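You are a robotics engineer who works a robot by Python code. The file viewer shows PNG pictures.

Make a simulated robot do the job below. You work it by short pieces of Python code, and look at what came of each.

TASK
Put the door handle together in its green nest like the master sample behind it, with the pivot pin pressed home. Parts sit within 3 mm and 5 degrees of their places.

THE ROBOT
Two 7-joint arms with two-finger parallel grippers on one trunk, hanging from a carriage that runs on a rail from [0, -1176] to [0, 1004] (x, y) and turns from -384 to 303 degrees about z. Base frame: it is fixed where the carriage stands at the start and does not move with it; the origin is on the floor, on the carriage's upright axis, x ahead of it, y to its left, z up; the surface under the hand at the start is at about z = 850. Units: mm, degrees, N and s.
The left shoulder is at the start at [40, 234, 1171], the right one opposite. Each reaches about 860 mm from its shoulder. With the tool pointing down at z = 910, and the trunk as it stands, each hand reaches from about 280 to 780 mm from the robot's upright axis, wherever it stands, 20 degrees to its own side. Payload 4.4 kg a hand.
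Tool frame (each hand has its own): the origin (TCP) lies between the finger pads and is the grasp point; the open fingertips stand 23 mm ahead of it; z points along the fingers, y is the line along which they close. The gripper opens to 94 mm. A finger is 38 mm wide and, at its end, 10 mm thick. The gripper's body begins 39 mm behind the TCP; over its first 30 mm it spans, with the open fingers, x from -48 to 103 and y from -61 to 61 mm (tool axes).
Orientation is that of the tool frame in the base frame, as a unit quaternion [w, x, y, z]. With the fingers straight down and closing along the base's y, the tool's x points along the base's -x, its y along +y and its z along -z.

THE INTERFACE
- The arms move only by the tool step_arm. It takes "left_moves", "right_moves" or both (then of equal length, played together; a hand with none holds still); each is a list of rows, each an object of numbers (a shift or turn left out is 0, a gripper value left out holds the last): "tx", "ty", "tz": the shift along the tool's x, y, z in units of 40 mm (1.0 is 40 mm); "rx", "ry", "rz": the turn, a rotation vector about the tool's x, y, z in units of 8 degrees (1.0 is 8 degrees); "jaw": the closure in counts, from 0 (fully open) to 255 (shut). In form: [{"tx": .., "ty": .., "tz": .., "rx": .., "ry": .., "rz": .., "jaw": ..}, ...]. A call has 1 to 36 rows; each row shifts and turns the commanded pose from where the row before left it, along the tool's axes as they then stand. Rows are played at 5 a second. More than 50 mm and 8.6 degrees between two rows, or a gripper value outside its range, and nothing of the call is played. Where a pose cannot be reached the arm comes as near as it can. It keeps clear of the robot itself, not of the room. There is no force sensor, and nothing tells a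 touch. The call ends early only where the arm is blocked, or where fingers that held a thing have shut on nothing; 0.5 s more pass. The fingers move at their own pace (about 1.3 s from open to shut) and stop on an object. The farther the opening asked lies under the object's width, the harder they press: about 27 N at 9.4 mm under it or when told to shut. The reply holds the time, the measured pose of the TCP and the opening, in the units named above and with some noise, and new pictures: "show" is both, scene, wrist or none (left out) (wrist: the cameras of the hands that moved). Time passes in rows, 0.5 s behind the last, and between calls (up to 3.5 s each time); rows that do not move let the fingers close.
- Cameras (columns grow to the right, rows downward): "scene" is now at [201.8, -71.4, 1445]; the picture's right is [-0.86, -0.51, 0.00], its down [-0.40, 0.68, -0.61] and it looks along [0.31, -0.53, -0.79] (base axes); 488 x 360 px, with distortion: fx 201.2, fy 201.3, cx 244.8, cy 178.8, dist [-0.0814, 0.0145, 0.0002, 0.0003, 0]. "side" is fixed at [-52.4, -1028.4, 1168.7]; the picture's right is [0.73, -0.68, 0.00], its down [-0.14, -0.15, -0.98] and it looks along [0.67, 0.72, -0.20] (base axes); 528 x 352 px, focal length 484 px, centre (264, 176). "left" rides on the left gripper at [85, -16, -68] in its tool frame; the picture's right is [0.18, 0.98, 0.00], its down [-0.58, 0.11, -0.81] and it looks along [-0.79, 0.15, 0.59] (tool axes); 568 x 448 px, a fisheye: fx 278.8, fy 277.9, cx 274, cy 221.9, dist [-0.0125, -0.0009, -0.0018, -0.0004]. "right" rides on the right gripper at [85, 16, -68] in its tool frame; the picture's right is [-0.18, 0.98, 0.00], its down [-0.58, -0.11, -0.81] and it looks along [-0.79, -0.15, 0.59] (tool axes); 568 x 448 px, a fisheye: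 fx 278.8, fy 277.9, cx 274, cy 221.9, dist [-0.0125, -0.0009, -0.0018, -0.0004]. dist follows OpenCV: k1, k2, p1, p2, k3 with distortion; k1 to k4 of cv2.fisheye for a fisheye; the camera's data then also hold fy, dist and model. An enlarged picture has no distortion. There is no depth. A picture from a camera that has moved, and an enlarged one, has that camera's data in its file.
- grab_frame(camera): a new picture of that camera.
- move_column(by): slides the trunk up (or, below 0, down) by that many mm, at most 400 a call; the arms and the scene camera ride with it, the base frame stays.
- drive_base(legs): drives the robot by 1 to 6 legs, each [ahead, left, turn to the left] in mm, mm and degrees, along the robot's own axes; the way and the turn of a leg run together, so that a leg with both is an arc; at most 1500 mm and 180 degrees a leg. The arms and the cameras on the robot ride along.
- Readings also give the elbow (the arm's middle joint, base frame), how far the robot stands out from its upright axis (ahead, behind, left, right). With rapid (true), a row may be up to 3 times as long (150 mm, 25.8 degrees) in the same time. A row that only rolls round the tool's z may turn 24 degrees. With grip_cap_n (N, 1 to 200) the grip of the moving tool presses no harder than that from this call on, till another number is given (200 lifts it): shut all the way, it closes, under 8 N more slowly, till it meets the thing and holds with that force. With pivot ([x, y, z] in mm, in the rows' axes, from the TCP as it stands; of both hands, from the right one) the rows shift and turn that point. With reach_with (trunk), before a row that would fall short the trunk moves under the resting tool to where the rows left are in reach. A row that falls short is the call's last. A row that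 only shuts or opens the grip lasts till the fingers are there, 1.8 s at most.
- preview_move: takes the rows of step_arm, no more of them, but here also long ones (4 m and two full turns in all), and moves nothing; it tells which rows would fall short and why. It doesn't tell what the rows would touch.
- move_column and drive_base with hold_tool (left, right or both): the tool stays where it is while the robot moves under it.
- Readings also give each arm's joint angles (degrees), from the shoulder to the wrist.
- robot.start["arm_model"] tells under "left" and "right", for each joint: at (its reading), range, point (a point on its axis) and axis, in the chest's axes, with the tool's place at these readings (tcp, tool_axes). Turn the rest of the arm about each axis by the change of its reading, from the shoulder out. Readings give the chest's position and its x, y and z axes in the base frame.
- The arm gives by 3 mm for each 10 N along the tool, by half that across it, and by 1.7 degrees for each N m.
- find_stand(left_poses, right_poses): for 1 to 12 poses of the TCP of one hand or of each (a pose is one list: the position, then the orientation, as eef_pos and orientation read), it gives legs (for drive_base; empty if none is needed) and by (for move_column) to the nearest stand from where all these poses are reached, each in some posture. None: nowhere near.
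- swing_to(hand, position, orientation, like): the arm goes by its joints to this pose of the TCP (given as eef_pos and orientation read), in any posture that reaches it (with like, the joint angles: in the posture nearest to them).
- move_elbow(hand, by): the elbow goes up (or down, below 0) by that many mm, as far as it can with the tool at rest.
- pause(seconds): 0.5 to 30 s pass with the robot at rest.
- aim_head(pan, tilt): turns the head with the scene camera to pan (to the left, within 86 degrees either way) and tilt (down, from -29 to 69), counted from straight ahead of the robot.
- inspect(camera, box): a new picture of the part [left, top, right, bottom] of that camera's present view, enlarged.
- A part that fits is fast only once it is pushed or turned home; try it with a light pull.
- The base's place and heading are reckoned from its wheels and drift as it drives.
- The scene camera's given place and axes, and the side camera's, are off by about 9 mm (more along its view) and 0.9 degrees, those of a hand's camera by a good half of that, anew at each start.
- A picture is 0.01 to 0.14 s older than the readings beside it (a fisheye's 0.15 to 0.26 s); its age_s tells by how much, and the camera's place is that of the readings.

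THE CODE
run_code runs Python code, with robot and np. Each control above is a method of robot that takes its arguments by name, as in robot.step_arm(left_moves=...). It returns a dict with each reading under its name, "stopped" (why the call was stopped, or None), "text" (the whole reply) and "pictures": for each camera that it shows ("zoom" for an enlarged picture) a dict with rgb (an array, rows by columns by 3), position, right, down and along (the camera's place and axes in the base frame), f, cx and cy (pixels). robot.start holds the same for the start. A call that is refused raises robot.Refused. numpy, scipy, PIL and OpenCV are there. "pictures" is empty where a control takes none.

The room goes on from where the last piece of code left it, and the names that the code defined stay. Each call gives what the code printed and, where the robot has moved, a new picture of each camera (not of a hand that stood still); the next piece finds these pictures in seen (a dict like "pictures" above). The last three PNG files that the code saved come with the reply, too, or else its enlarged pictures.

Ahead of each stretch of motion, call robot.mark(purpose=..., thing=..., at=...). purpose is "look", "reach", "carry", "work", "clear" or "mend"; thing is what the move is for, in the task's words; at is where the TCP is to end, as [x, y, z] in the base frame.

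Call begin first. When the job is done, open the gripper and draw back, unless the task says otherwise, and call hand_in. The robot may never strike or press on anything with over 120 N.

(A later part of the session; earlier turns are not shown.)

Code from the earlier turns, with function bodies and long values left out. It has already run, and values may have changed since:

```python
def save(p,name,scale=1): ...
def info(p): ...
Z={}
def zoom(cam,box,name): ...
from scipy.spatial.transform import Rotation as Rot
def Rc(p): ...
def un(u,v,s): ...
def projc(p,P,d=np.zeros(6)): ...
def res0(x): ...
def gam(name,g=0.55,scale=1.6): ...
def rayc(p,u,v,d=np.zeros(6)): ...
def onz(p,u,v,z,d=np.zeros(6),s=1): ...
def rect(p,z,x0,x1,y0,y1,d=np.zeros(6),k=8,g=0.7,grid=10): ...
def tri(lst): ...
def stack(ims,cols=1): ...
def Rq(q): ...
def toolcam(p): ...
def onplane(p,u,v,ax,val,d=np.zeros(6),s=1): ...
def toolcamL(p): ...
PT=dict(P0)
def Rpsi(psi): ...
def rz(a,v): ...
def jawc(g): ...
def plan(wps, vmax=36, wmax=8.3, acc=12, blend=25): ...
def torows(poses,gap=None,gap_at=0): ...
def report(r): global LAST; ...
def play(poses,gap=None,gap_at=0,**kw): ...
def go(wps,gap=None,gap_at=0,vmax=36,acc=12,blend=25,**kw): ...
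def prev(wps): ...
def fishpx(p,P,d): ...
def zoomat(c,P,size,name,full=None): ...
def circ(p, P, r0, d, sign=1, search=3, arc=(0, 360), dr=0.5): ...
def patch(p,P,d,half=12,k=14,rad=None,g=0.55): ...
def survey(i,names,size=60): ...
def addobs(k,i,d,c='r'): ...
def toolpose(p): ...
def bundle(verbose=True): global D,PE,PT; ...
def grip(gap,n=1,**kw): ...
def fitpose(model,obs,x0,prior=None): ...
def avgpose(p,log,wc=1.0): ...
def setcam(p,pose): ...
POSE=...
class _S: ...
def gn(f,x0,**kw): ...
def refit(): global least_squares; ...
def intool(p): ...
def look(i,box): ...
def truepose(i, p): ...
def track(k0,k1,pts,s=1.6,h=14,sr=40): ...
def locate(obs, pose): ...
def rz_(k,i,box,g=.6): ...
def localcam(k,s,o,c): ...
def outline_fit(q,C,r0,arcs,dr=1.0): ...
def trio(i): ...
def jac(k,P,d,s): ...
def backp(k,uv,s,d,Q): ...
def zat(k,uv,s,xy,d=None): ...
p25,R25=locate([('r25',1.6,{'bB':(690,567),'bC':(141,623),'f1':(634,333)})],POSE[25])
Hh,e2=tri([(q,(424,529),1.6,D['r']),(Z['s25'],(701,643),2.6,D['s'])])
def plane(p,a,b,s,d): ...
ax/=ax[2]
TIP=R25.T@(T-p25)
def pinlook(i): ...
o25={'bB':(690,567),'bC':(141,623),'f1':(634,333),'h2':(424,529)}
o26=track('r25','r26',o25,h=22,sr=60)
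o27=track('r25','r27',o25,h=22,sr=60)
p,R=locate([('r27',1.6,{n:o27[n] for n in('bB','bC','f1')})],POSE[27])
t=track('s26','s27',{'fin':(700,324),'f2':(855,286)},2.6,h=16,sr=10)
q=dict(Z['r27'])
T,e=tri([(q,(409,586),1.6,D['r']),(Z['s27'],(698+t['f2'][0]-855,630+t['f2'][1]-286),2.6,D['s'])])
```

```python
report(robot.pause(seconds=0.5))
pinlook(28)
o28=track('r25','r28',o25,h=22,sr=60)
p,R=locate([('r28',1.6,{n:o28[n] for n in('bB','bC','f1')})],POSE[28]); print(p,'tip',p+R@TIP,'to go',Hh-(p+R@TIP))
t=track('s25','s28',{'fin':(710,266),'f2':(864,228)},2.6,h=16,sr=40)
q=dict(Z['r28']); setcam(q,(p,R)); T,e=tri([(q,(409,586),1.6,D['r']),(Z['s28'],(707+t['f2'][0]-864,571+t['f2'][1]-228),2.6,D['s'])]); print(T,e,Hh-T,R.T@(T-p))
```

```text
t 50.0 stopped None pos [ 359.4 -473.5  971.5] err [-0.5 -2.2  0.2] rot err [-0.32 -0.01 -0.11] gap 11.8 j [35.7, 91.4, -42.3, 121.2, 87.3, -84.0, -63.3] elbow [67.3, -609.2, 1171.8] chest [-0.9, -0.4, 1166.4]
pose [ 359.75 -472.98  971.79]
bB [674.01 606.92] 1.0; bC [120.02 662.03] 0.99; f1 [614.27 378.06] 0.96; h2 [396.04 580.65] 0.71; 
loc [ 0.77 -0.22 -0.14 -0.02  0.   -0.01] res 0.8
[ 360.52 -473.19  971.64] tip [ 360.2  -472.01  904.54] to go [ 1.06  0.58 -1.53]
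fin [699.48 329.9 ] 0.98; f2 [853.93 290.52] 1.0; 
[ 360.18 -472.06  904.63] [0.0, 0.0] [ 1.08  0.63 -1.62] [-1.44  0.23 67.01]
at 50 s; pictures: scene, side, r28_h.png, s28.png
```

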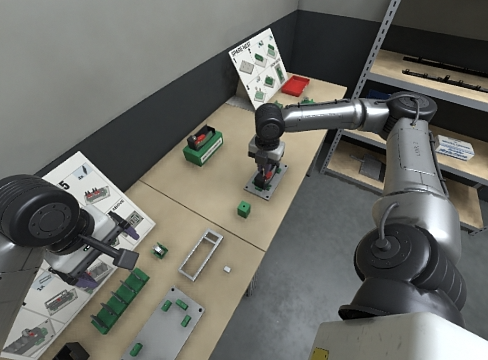

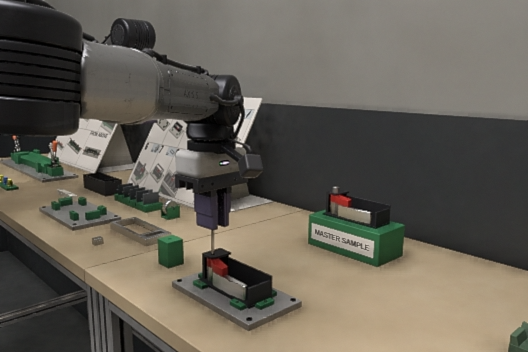

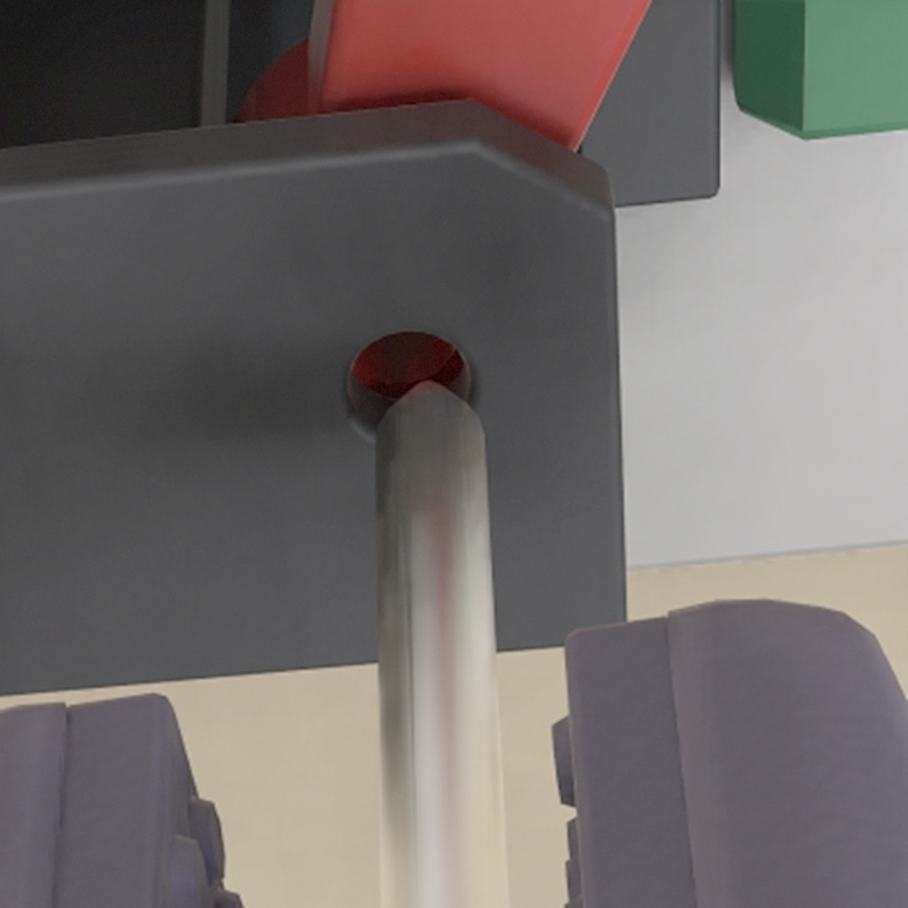

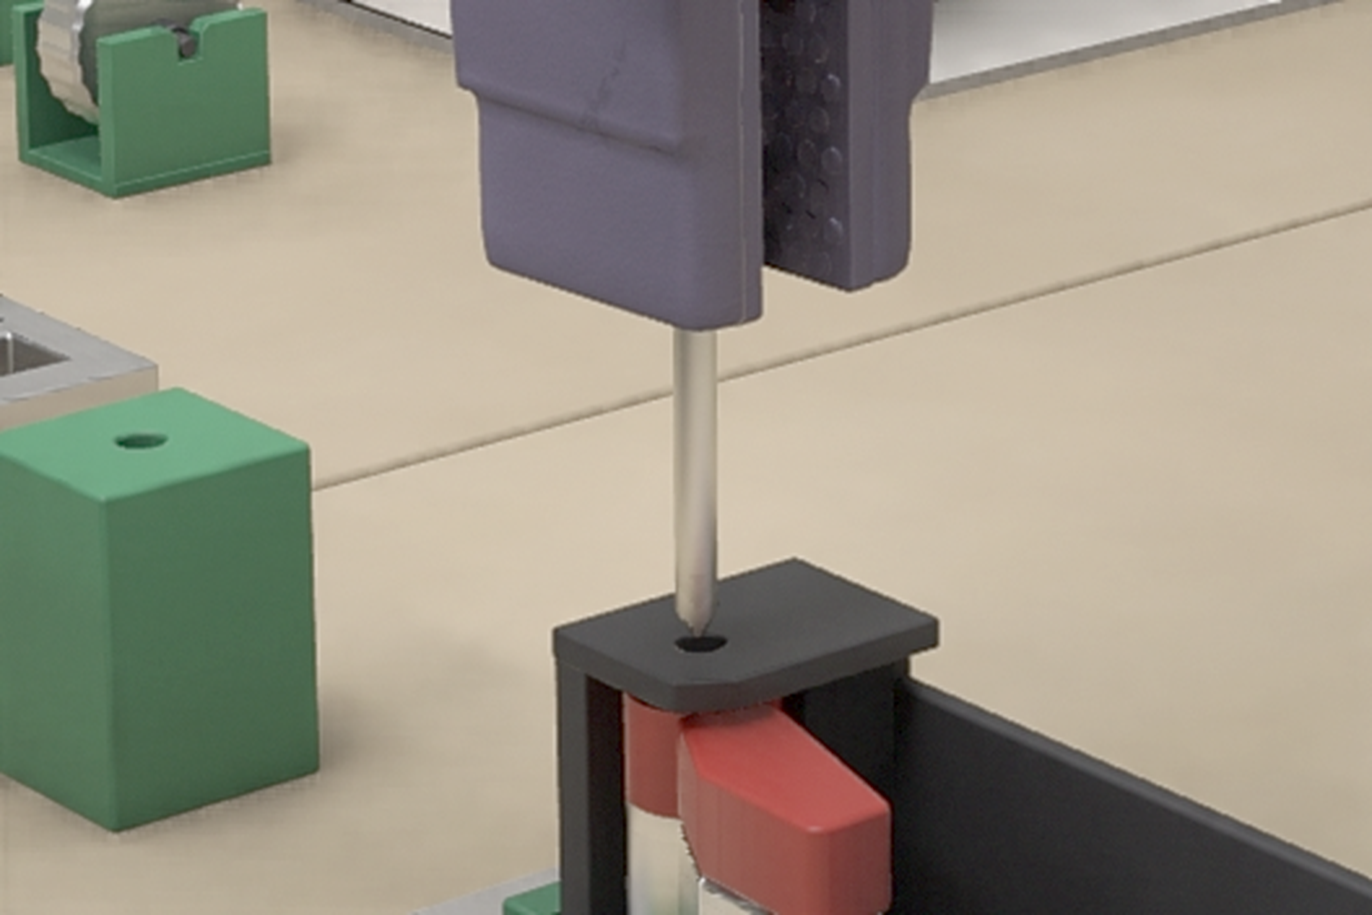

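```python
robot.mark(purpose='work',thing='pivot pin',at=[361.3,-472.8,928.3])
r=play([[360.7,-470.9,z,274] for z in(970.5,968,965,961.5,958,954,950,946,946)])
pinlook(29)
rz_('r29_p',29,[225,115,365,255])
```

```text
t 51.9 stopped None pos [ 360.3 -472.7  948.1] err [-0.4 -1.8  2.1] rot err [-0.16 -0.01 -0.11] gap 11.8 j [33.6, 90.5, -44.1, 120.8, 84.8, -81.0, -62.9] elbow [71.8, -610.9, 1162.6] chest [-0.8, -0.5, 1166.4]
pose [ 360.35 -472.04  947.65]
at 52 s; pictures: scene, right, side, r29_h.png, s29.png, r29_p.png
```

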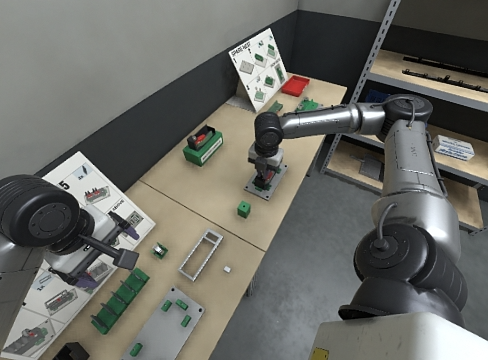

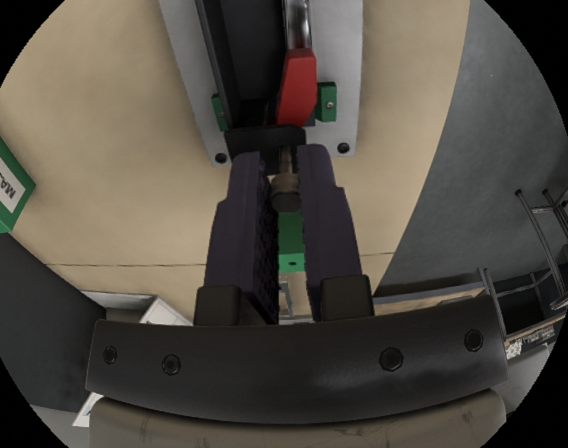

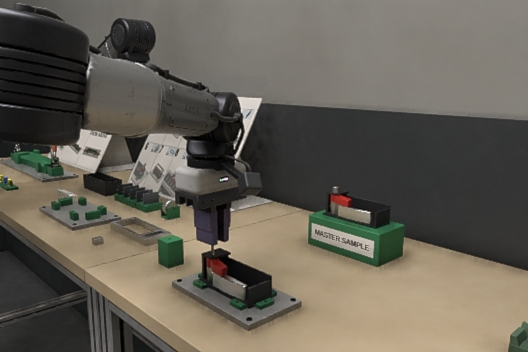

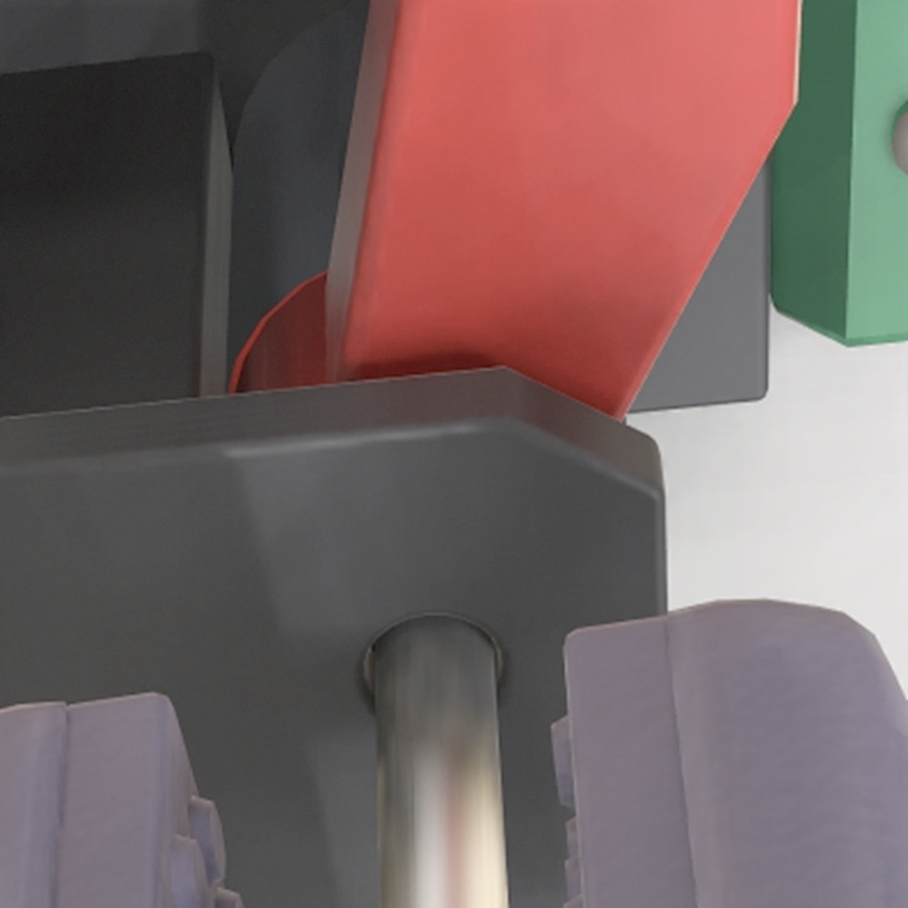

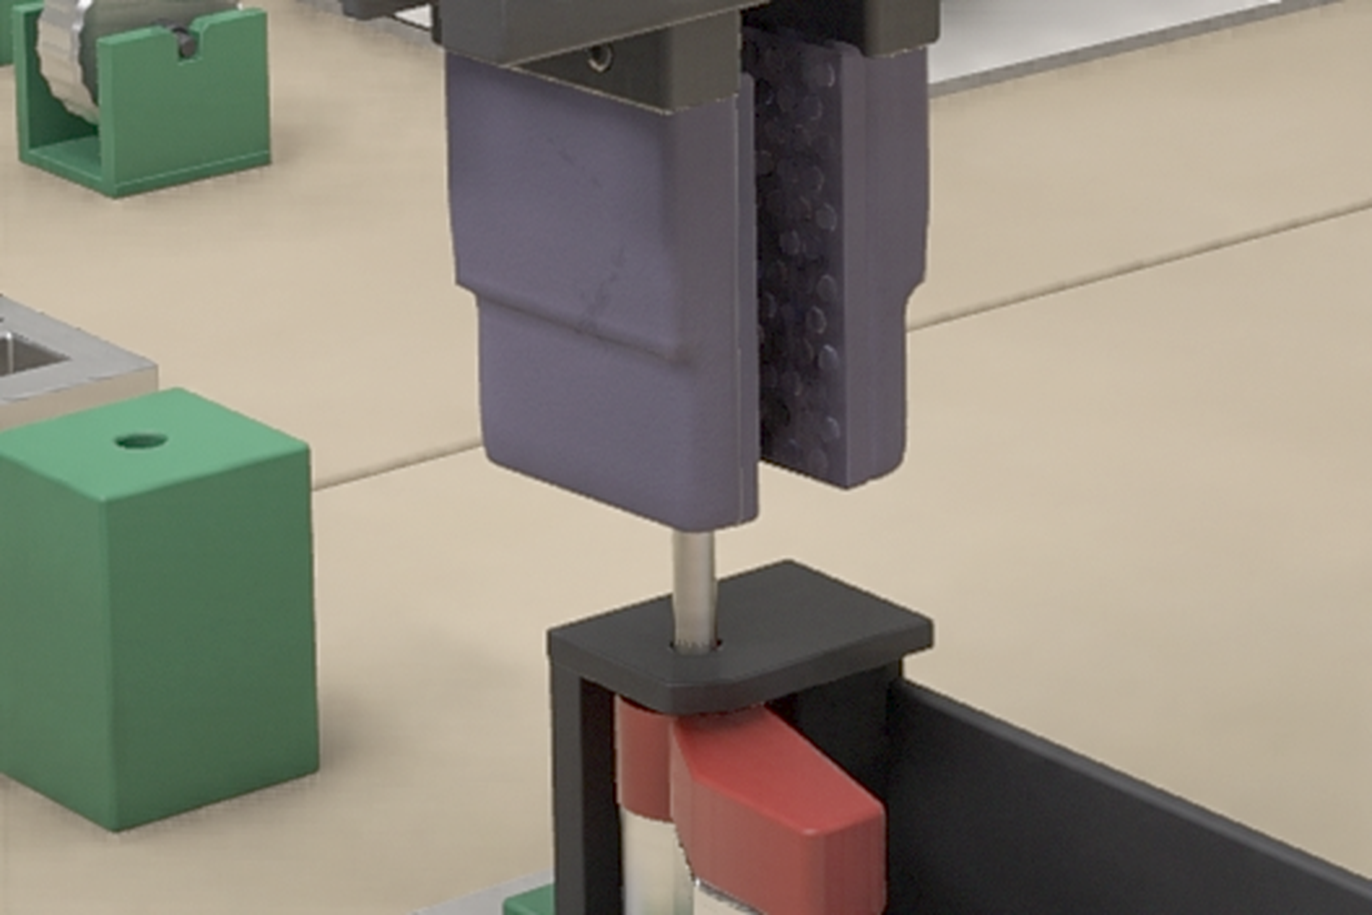

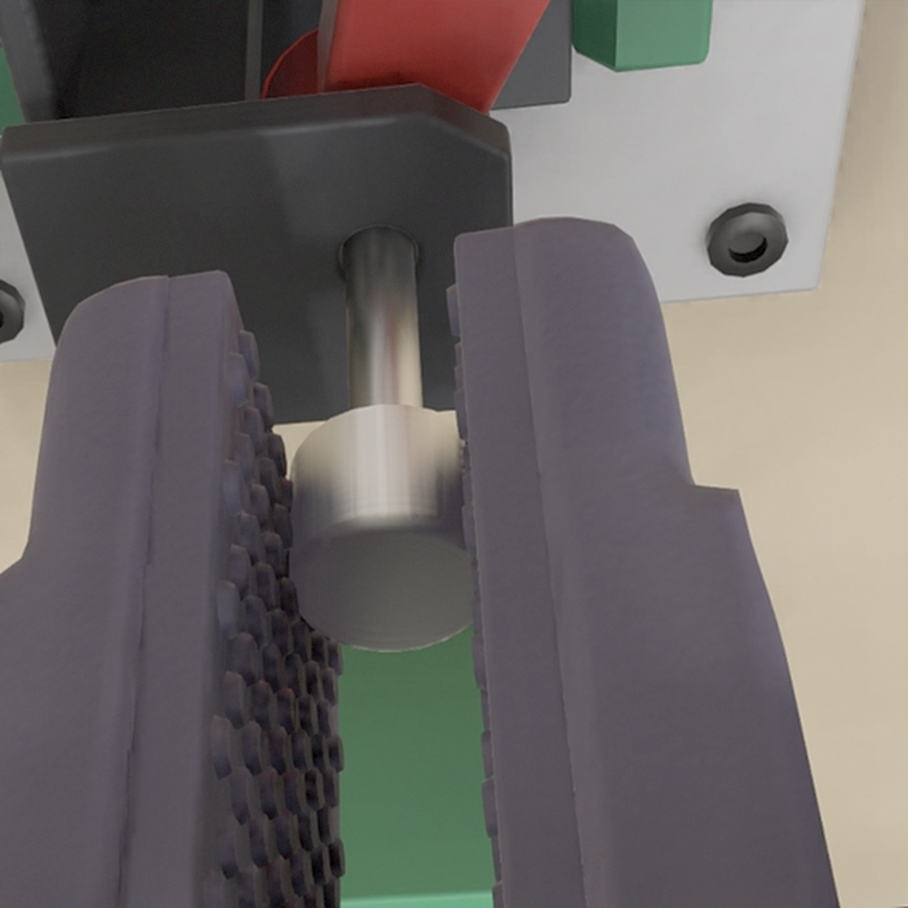

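```python
o29=track('r28','r29',{n:o28[n] for n in('bB','bC','f1')},h=22,sr=110)
p,R=locate([('r29',1.6,o29)],POSE[29]); print(p,'tip',p+R@TIP)
q=intool(Z['r29_p'])
for z in(-24,-25,-26): print(circ(q,np.array([-1.3,0,z]),6.3,D['r'],-1,search=2.5,arc=(-50,50)))
r=play([[361.1,-470.8,z,274] for z in(943,939,935,931.5,928.5,926,924,924)])
pinlook(30)
rz_('r30_p',30,[225,115,365,255])
```

```text
bB [699.06 699.51] 0.94; bC [100.28 755.  ] 0.96; f1 [640.49 468.08] 0.89; 
loc [0.3  0.07 1.27 0.   0.04 0.01] res 1.3
[ 360.66 -471.97  948.92] tip [ 360.3  -470.6   881.82]
(array([  0.14,  -0.44, -24.  ]), np.float64(5.96), np.float64(0.2890662294799886))
(array([ -0.41,  -0.24, -25.  ]), np.float64(5.6), np.float64(0.2886796673686917))
(array([ -1.37,  -0.19, -26.  ]), np.float64(5.6), np.float64(0.2889647462044577))
t 53.6 stopped None pos [ 361.1 -470.9  928.1] err [ 0.  -0.1  4.1] rot err [-0.4  -0.1  -0.03] gap 11.8 j [32.0, 89.6, -45.4, 120.2, 82.5, -78.7, -62.6] elbow [71.6, -607.5, 1158.8] chest [-0.7, -1.0, 1166.4]
pose [ 360.89 -471.69  926.91]
at 54 s; pictures: scene, right, side, r30_h.png, s30.png, r30_p.png
```

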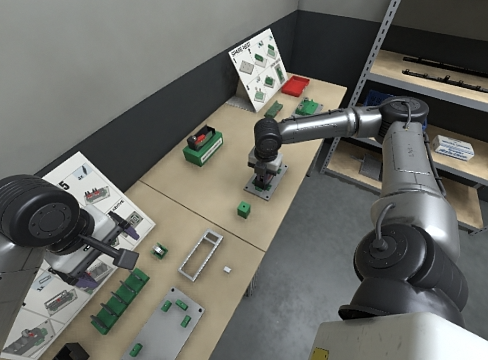

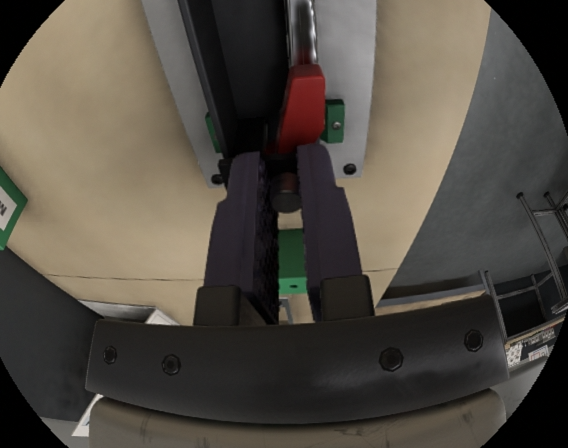

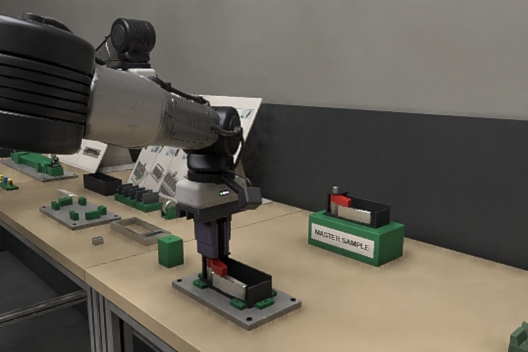

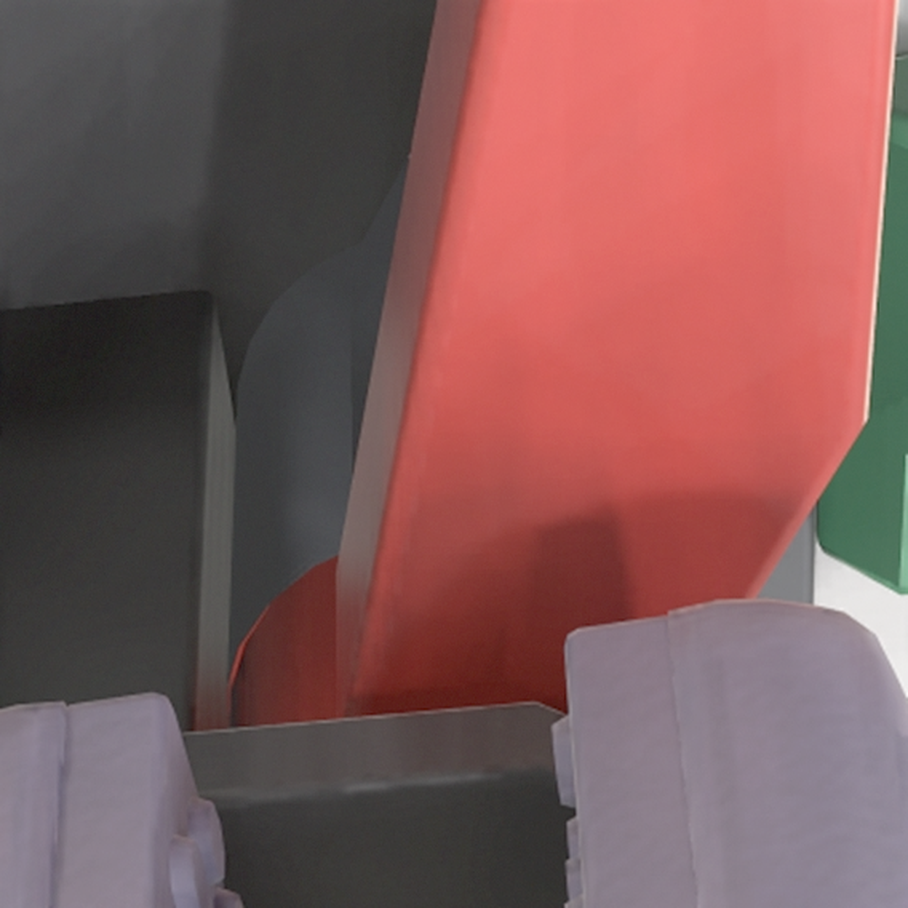

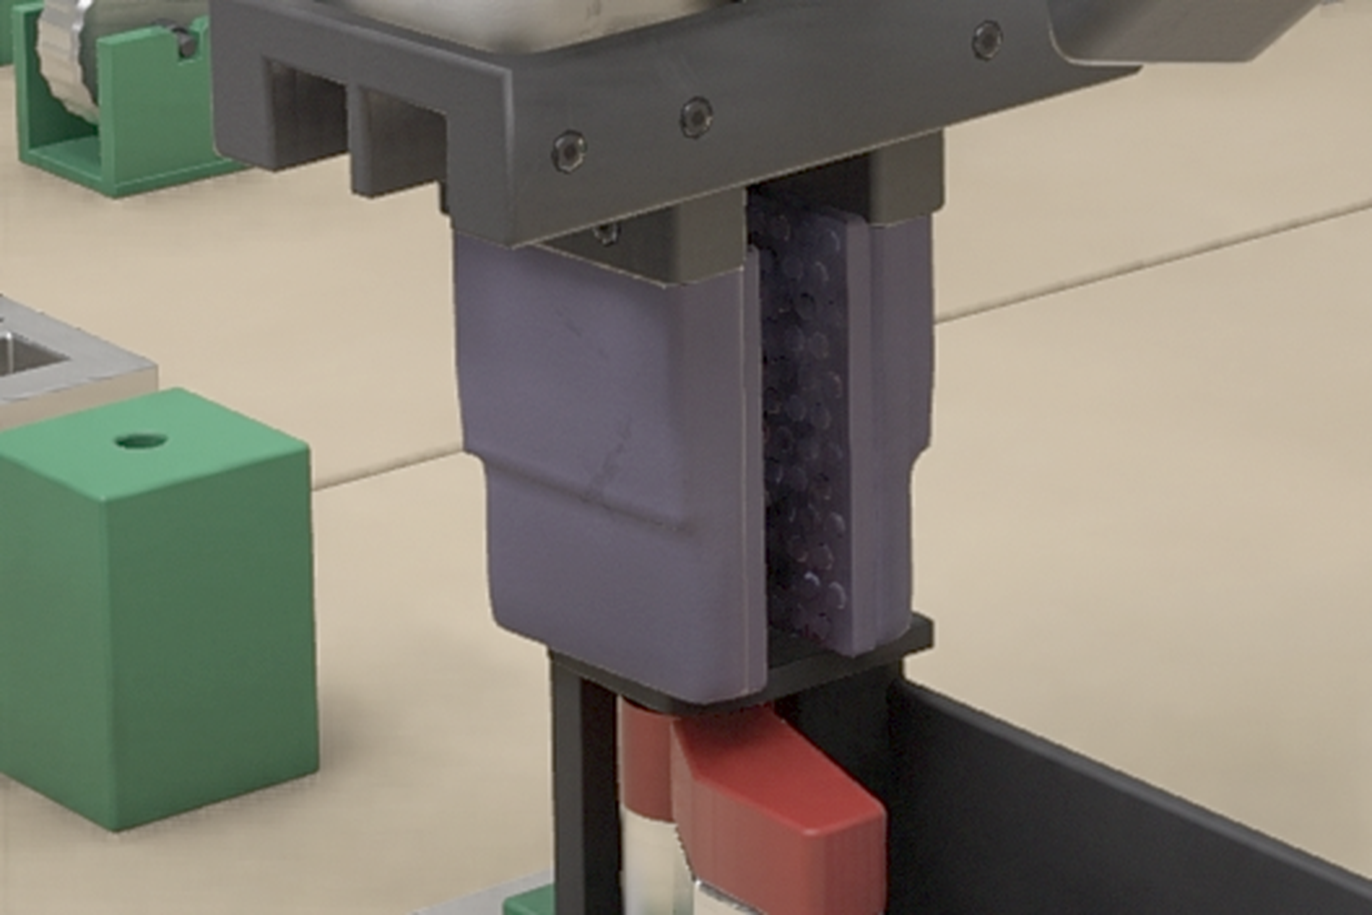

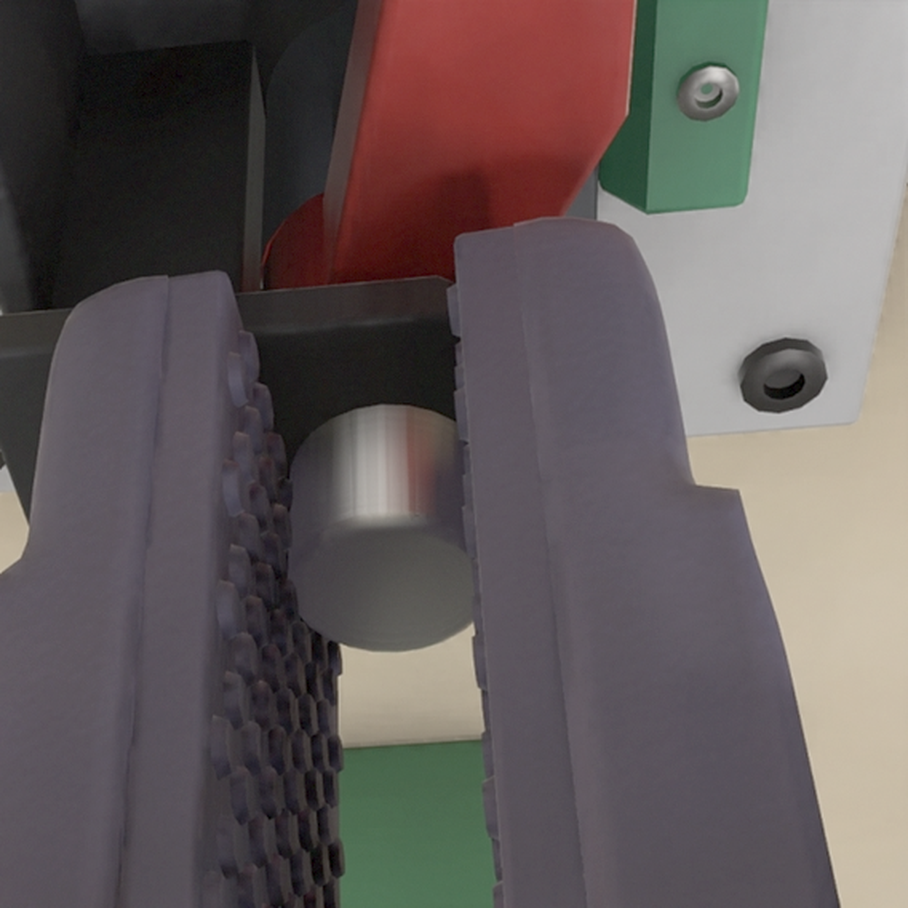

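```python
zoomat('c',[361,-471,905],40,'c30')
robot.mark(purpose='work',thing='pivot pin',at=[361.1,-471.5,927])
r=play([[361.1,-470.9,z,274] for z in(921.5,919,917,917,917)])
pinlook(31)
rz_('r31_p',31,[225,115,365,255])
_=track('s30','s31',{'b1':(568,151),'b2':(695,117),'f2':(858,655),'ear':(930,630)},2.6,h=12,sr=12)
_=track('r30_p','r31_p',{'head':(385,407),'top':(390,648),'bB':(783,376),'f1':(708,92)},1.6,h=28,sr=25)
zoomat('c',[361,-471,905],40,'c31'); gam('c31',.6,2.5)
```

```text
t 54.7 stopped None pos [ 361.2 -471.   927.6] err [ 0.1 -0.1 10.6] rot err [-0.16 -0.01  0.05] gap 11.8 j [31.9, 89.5, -45.4, 120.1, 82.7, -78.6, -62.8] elbow [72.8, -610.5, 1156.8] chest [-1.5, -1.6, 1167.9]
pose [ 361.34 -471.66  924.08]
b1 [573.06 165.02] 0.73; b2 [700.   130.41] 0.69; f2 [859.89 667.48] 0.96; ear [931.18 630.57] 0.98; 
head [385.76 410.12] 0.97; top [390.35 648.05] 1.0; bB [786.61 390.25] 1.0; f1 [713.13 107.94] 0.99;
at 55 s; pictures: scene, side, s31.png, r31_p.png, c31.png
```

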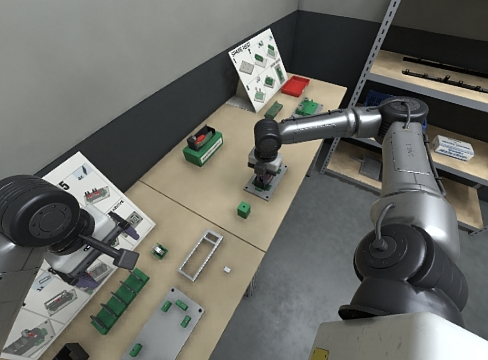

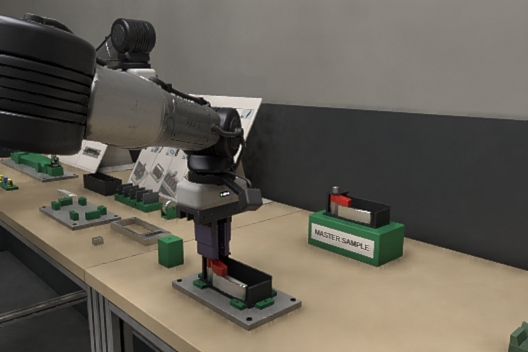

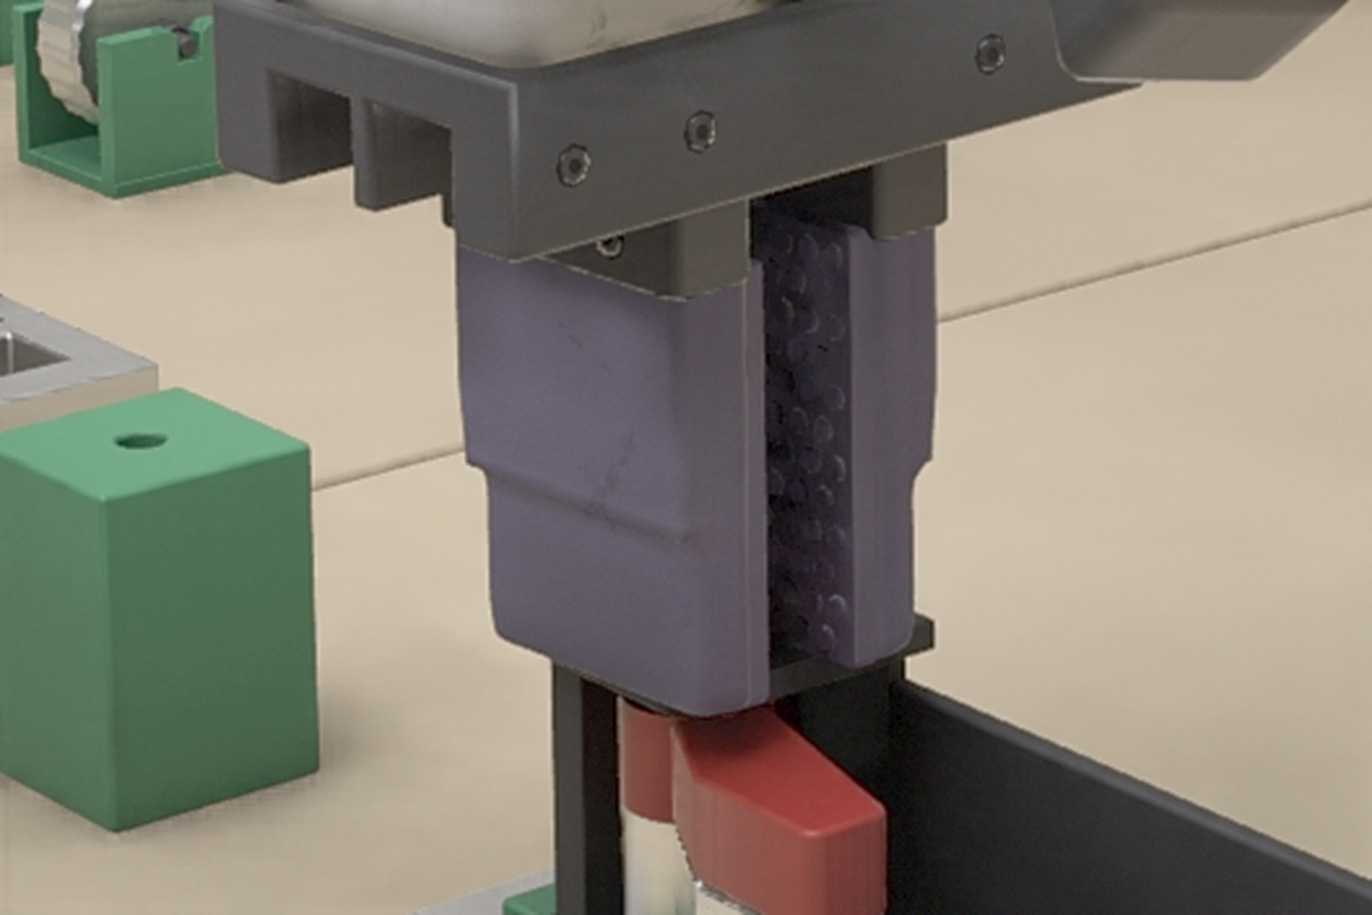

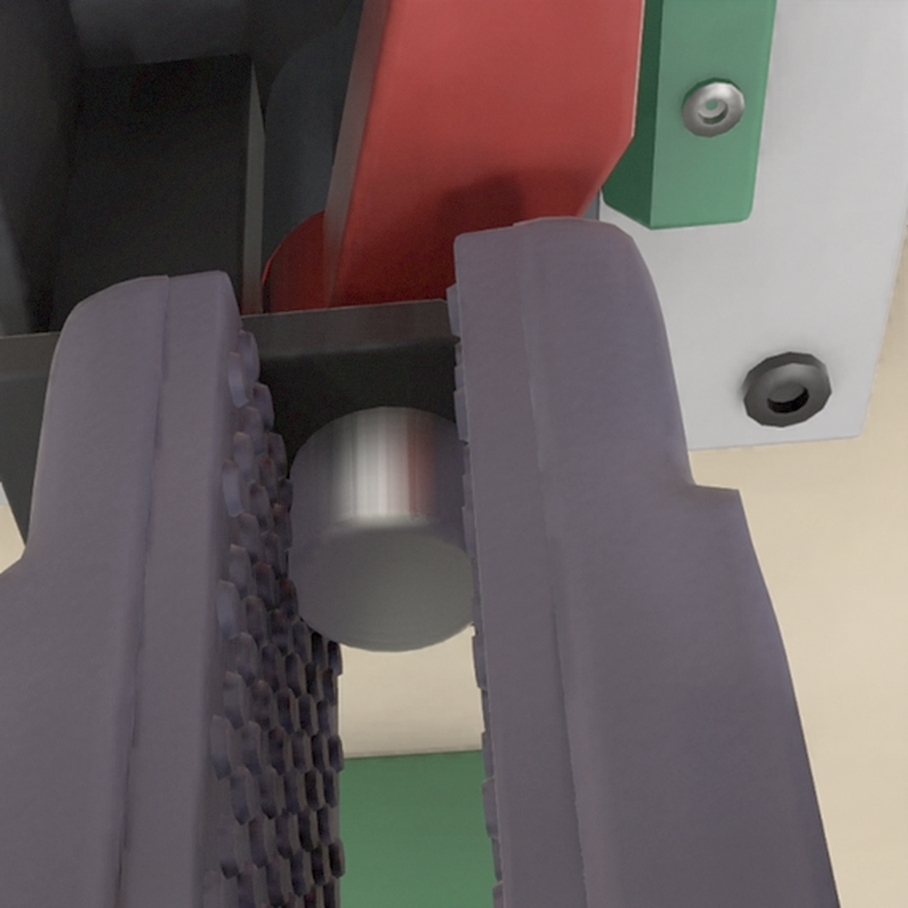

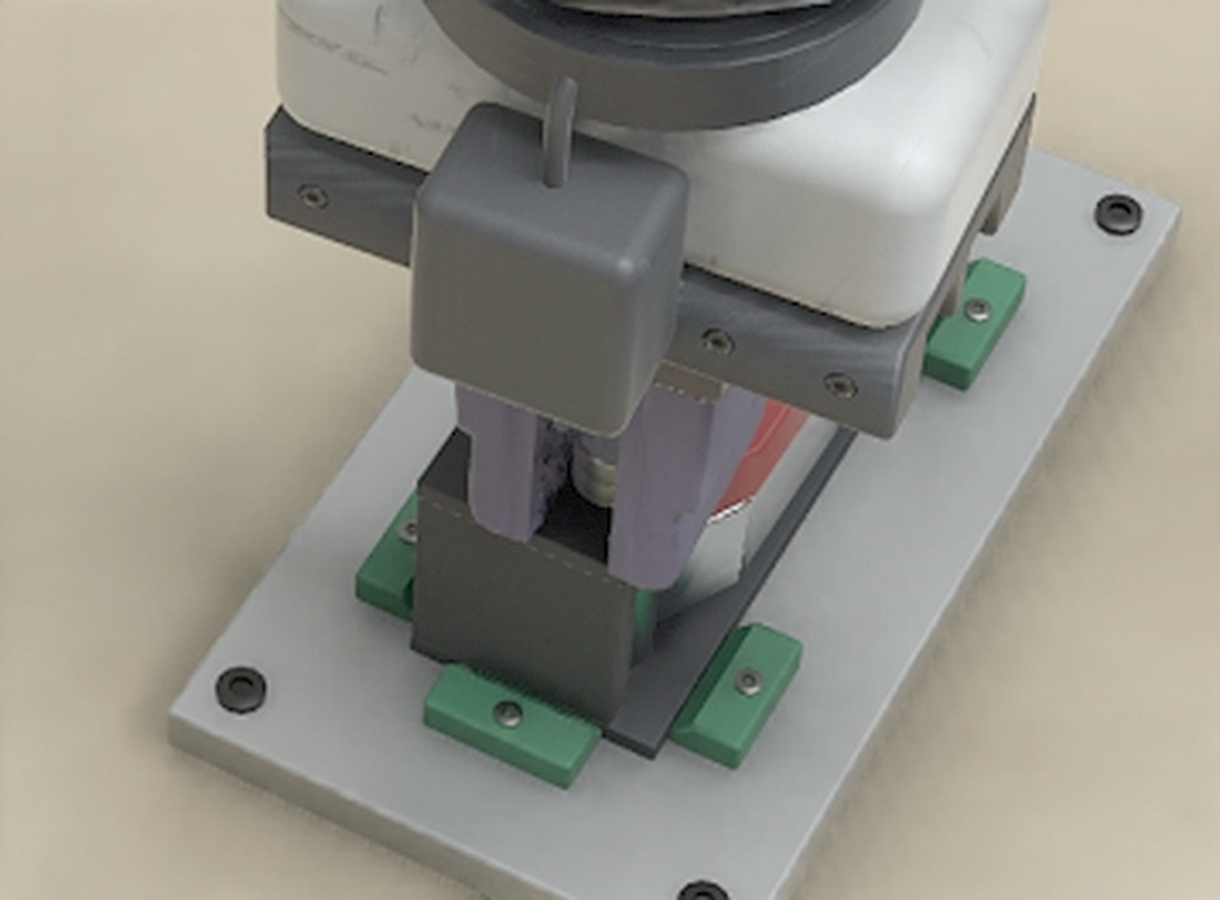

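```python
for k,ob,hv,ev in((30,{'bB':(783.5,379),'f1':(708.5,94)},404.5,325),(31,{'bB':(787,393),'f1':(713.5,110)},407.5,347)):
    p,R=locate([('r%d_p'%k,1.6,ob)],(np.array([361,-471.8,928.]),POSE[k][1])); q=dict(Z['r%d_p'%k]); setcam(q,(p,R)); 
    print(k,p,'tip',p+R@TIP,'head edge on ear plane',onz(q,385,hv,903,D['r'],1.6),'ear edge',onz(q,385,ev,902.7,D['r'],1.6))
print('finger z: 28',zat('s28',(854,290.5),2.6,(367.7,-491.4)),'31',zat('s31',(860,667.5),2.6,(368.2,-490.7)))
stack([rect(q,z,345,378,-490,-455,D['r'],k=22,g=.45,grid=5) for z in(903,912.6)],2).save('a.png')
```

```text
loc [-0.18 -0.53  1.1   0.07  0.04  0.02] res 1.1
30 [ 360.82 -472.33  929.1 ] tip [ 360.53 -471.09  861.99] head edge on ear plane [ 360.59 -476.35  903.  ] ear edge [ 360.09 -482.63  902.7 ]
loc [ 0.14 -1.22 -0.23  0.01  0.01  0.03] res 1.2
31 [ 361.14 -473.02  927.77] tip [ 360.79 -471.64  860.67] head edge on ear plane [ 360.85 -478.    903.  ] ear edge [ 360.48 -482.7   902.7 ]
finger z: 28 [ 368.11 -491.72  948.82] 31 [ 368.84 -491.2   903.77]
at 55 s; pictures: a.png
```

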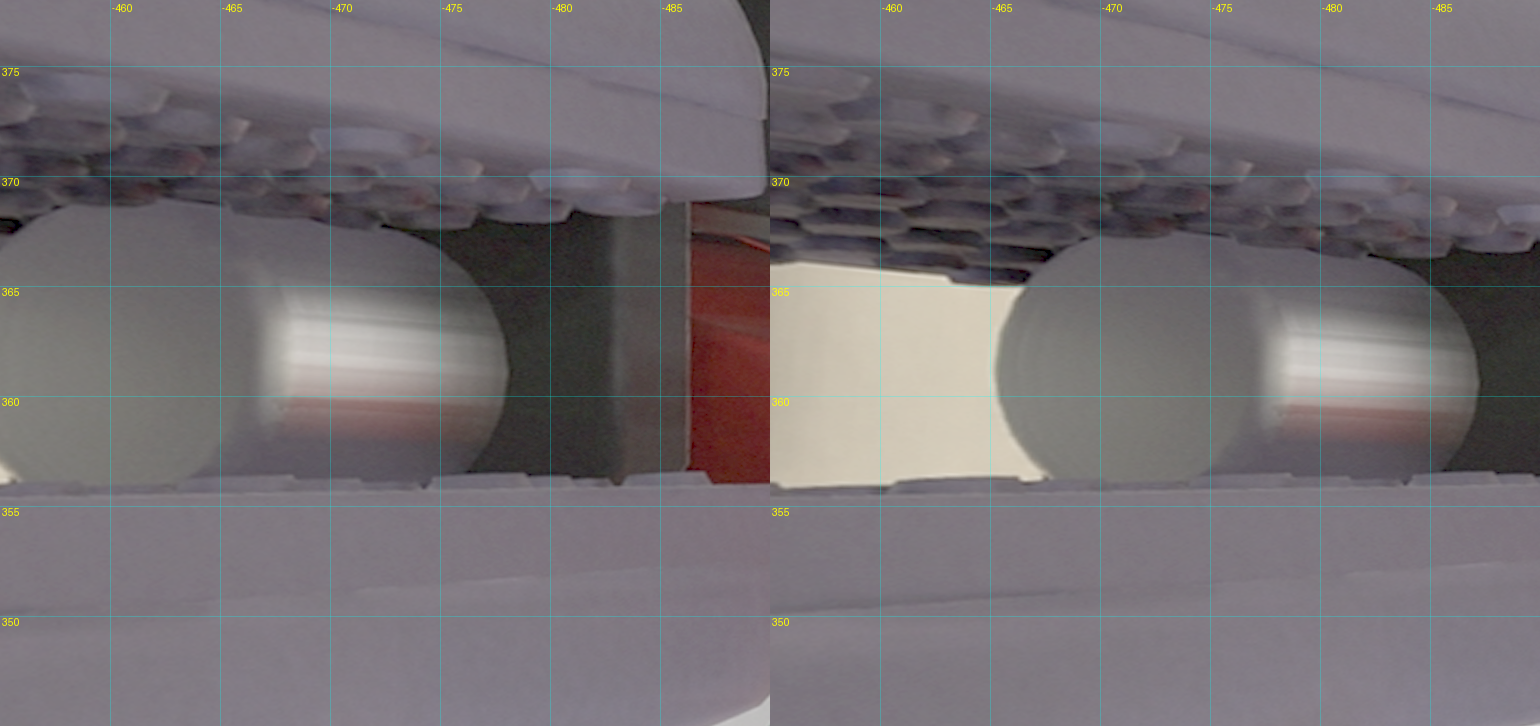

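```python
robot.mark(purpose='work',thing='pivot pin',at=[361.1,-471.8,929.8])
r=play([[361.1,-471.0,922,274],[361.1,-471.3,926.5,274],[361.1,-471.5,928.7,274],[361.1,-471.5,929.8,274],[361.1,-471.5,929.8,274],[361.1,-471.5,929.8,274]])
pinlook(32)
rz_('r32_p',32,[225,115,365,255])
_=track('s31','s32',{'b1':(573,165),'f2':(860,667.5),'ear':(931,630.5),'red':(820,835)},2.6,h=12,sr=16)
_=track('r31_p','r32_p',{'head':(385,410),'top':(390,648),'ear':(440,300),'bB':(787,390)},1.6,h=20,sr=35)
zoomat('s',[355,-490,880],88,'s32_w'); gam('s32_w',.6,2.2)
```

```text
t 56.0 stopped None pos [ 359.6 -471.1  930.2] err [-1.5  0.4  0.4] rot err [-0.25  0.07  0.05] gap 11.8 j [32.1, 89.7, -45.2, 120.1, 83.0, -78.8, -63.0] elbow [68.0, -612.3, 1159.8] chest [2.0, -1.2, 1167.3]
pose [ 360.45 -471.78  929.9 ]
b1 [570.   147.37] 0.83; f2 [857.43 651.61] 0.99; ear [928.59 615.26] 1.0; red [817.49 818.88] 0.97; 
head [384.73 409.72] 1.0; top [389.66 648.02] 1.0; ear [440.12 299.61] 0.99; bB [780.78 375.84] 0.99;
at 56 s; pictures: scene, side, s32.png, r32_p.png, s32_w.png
```

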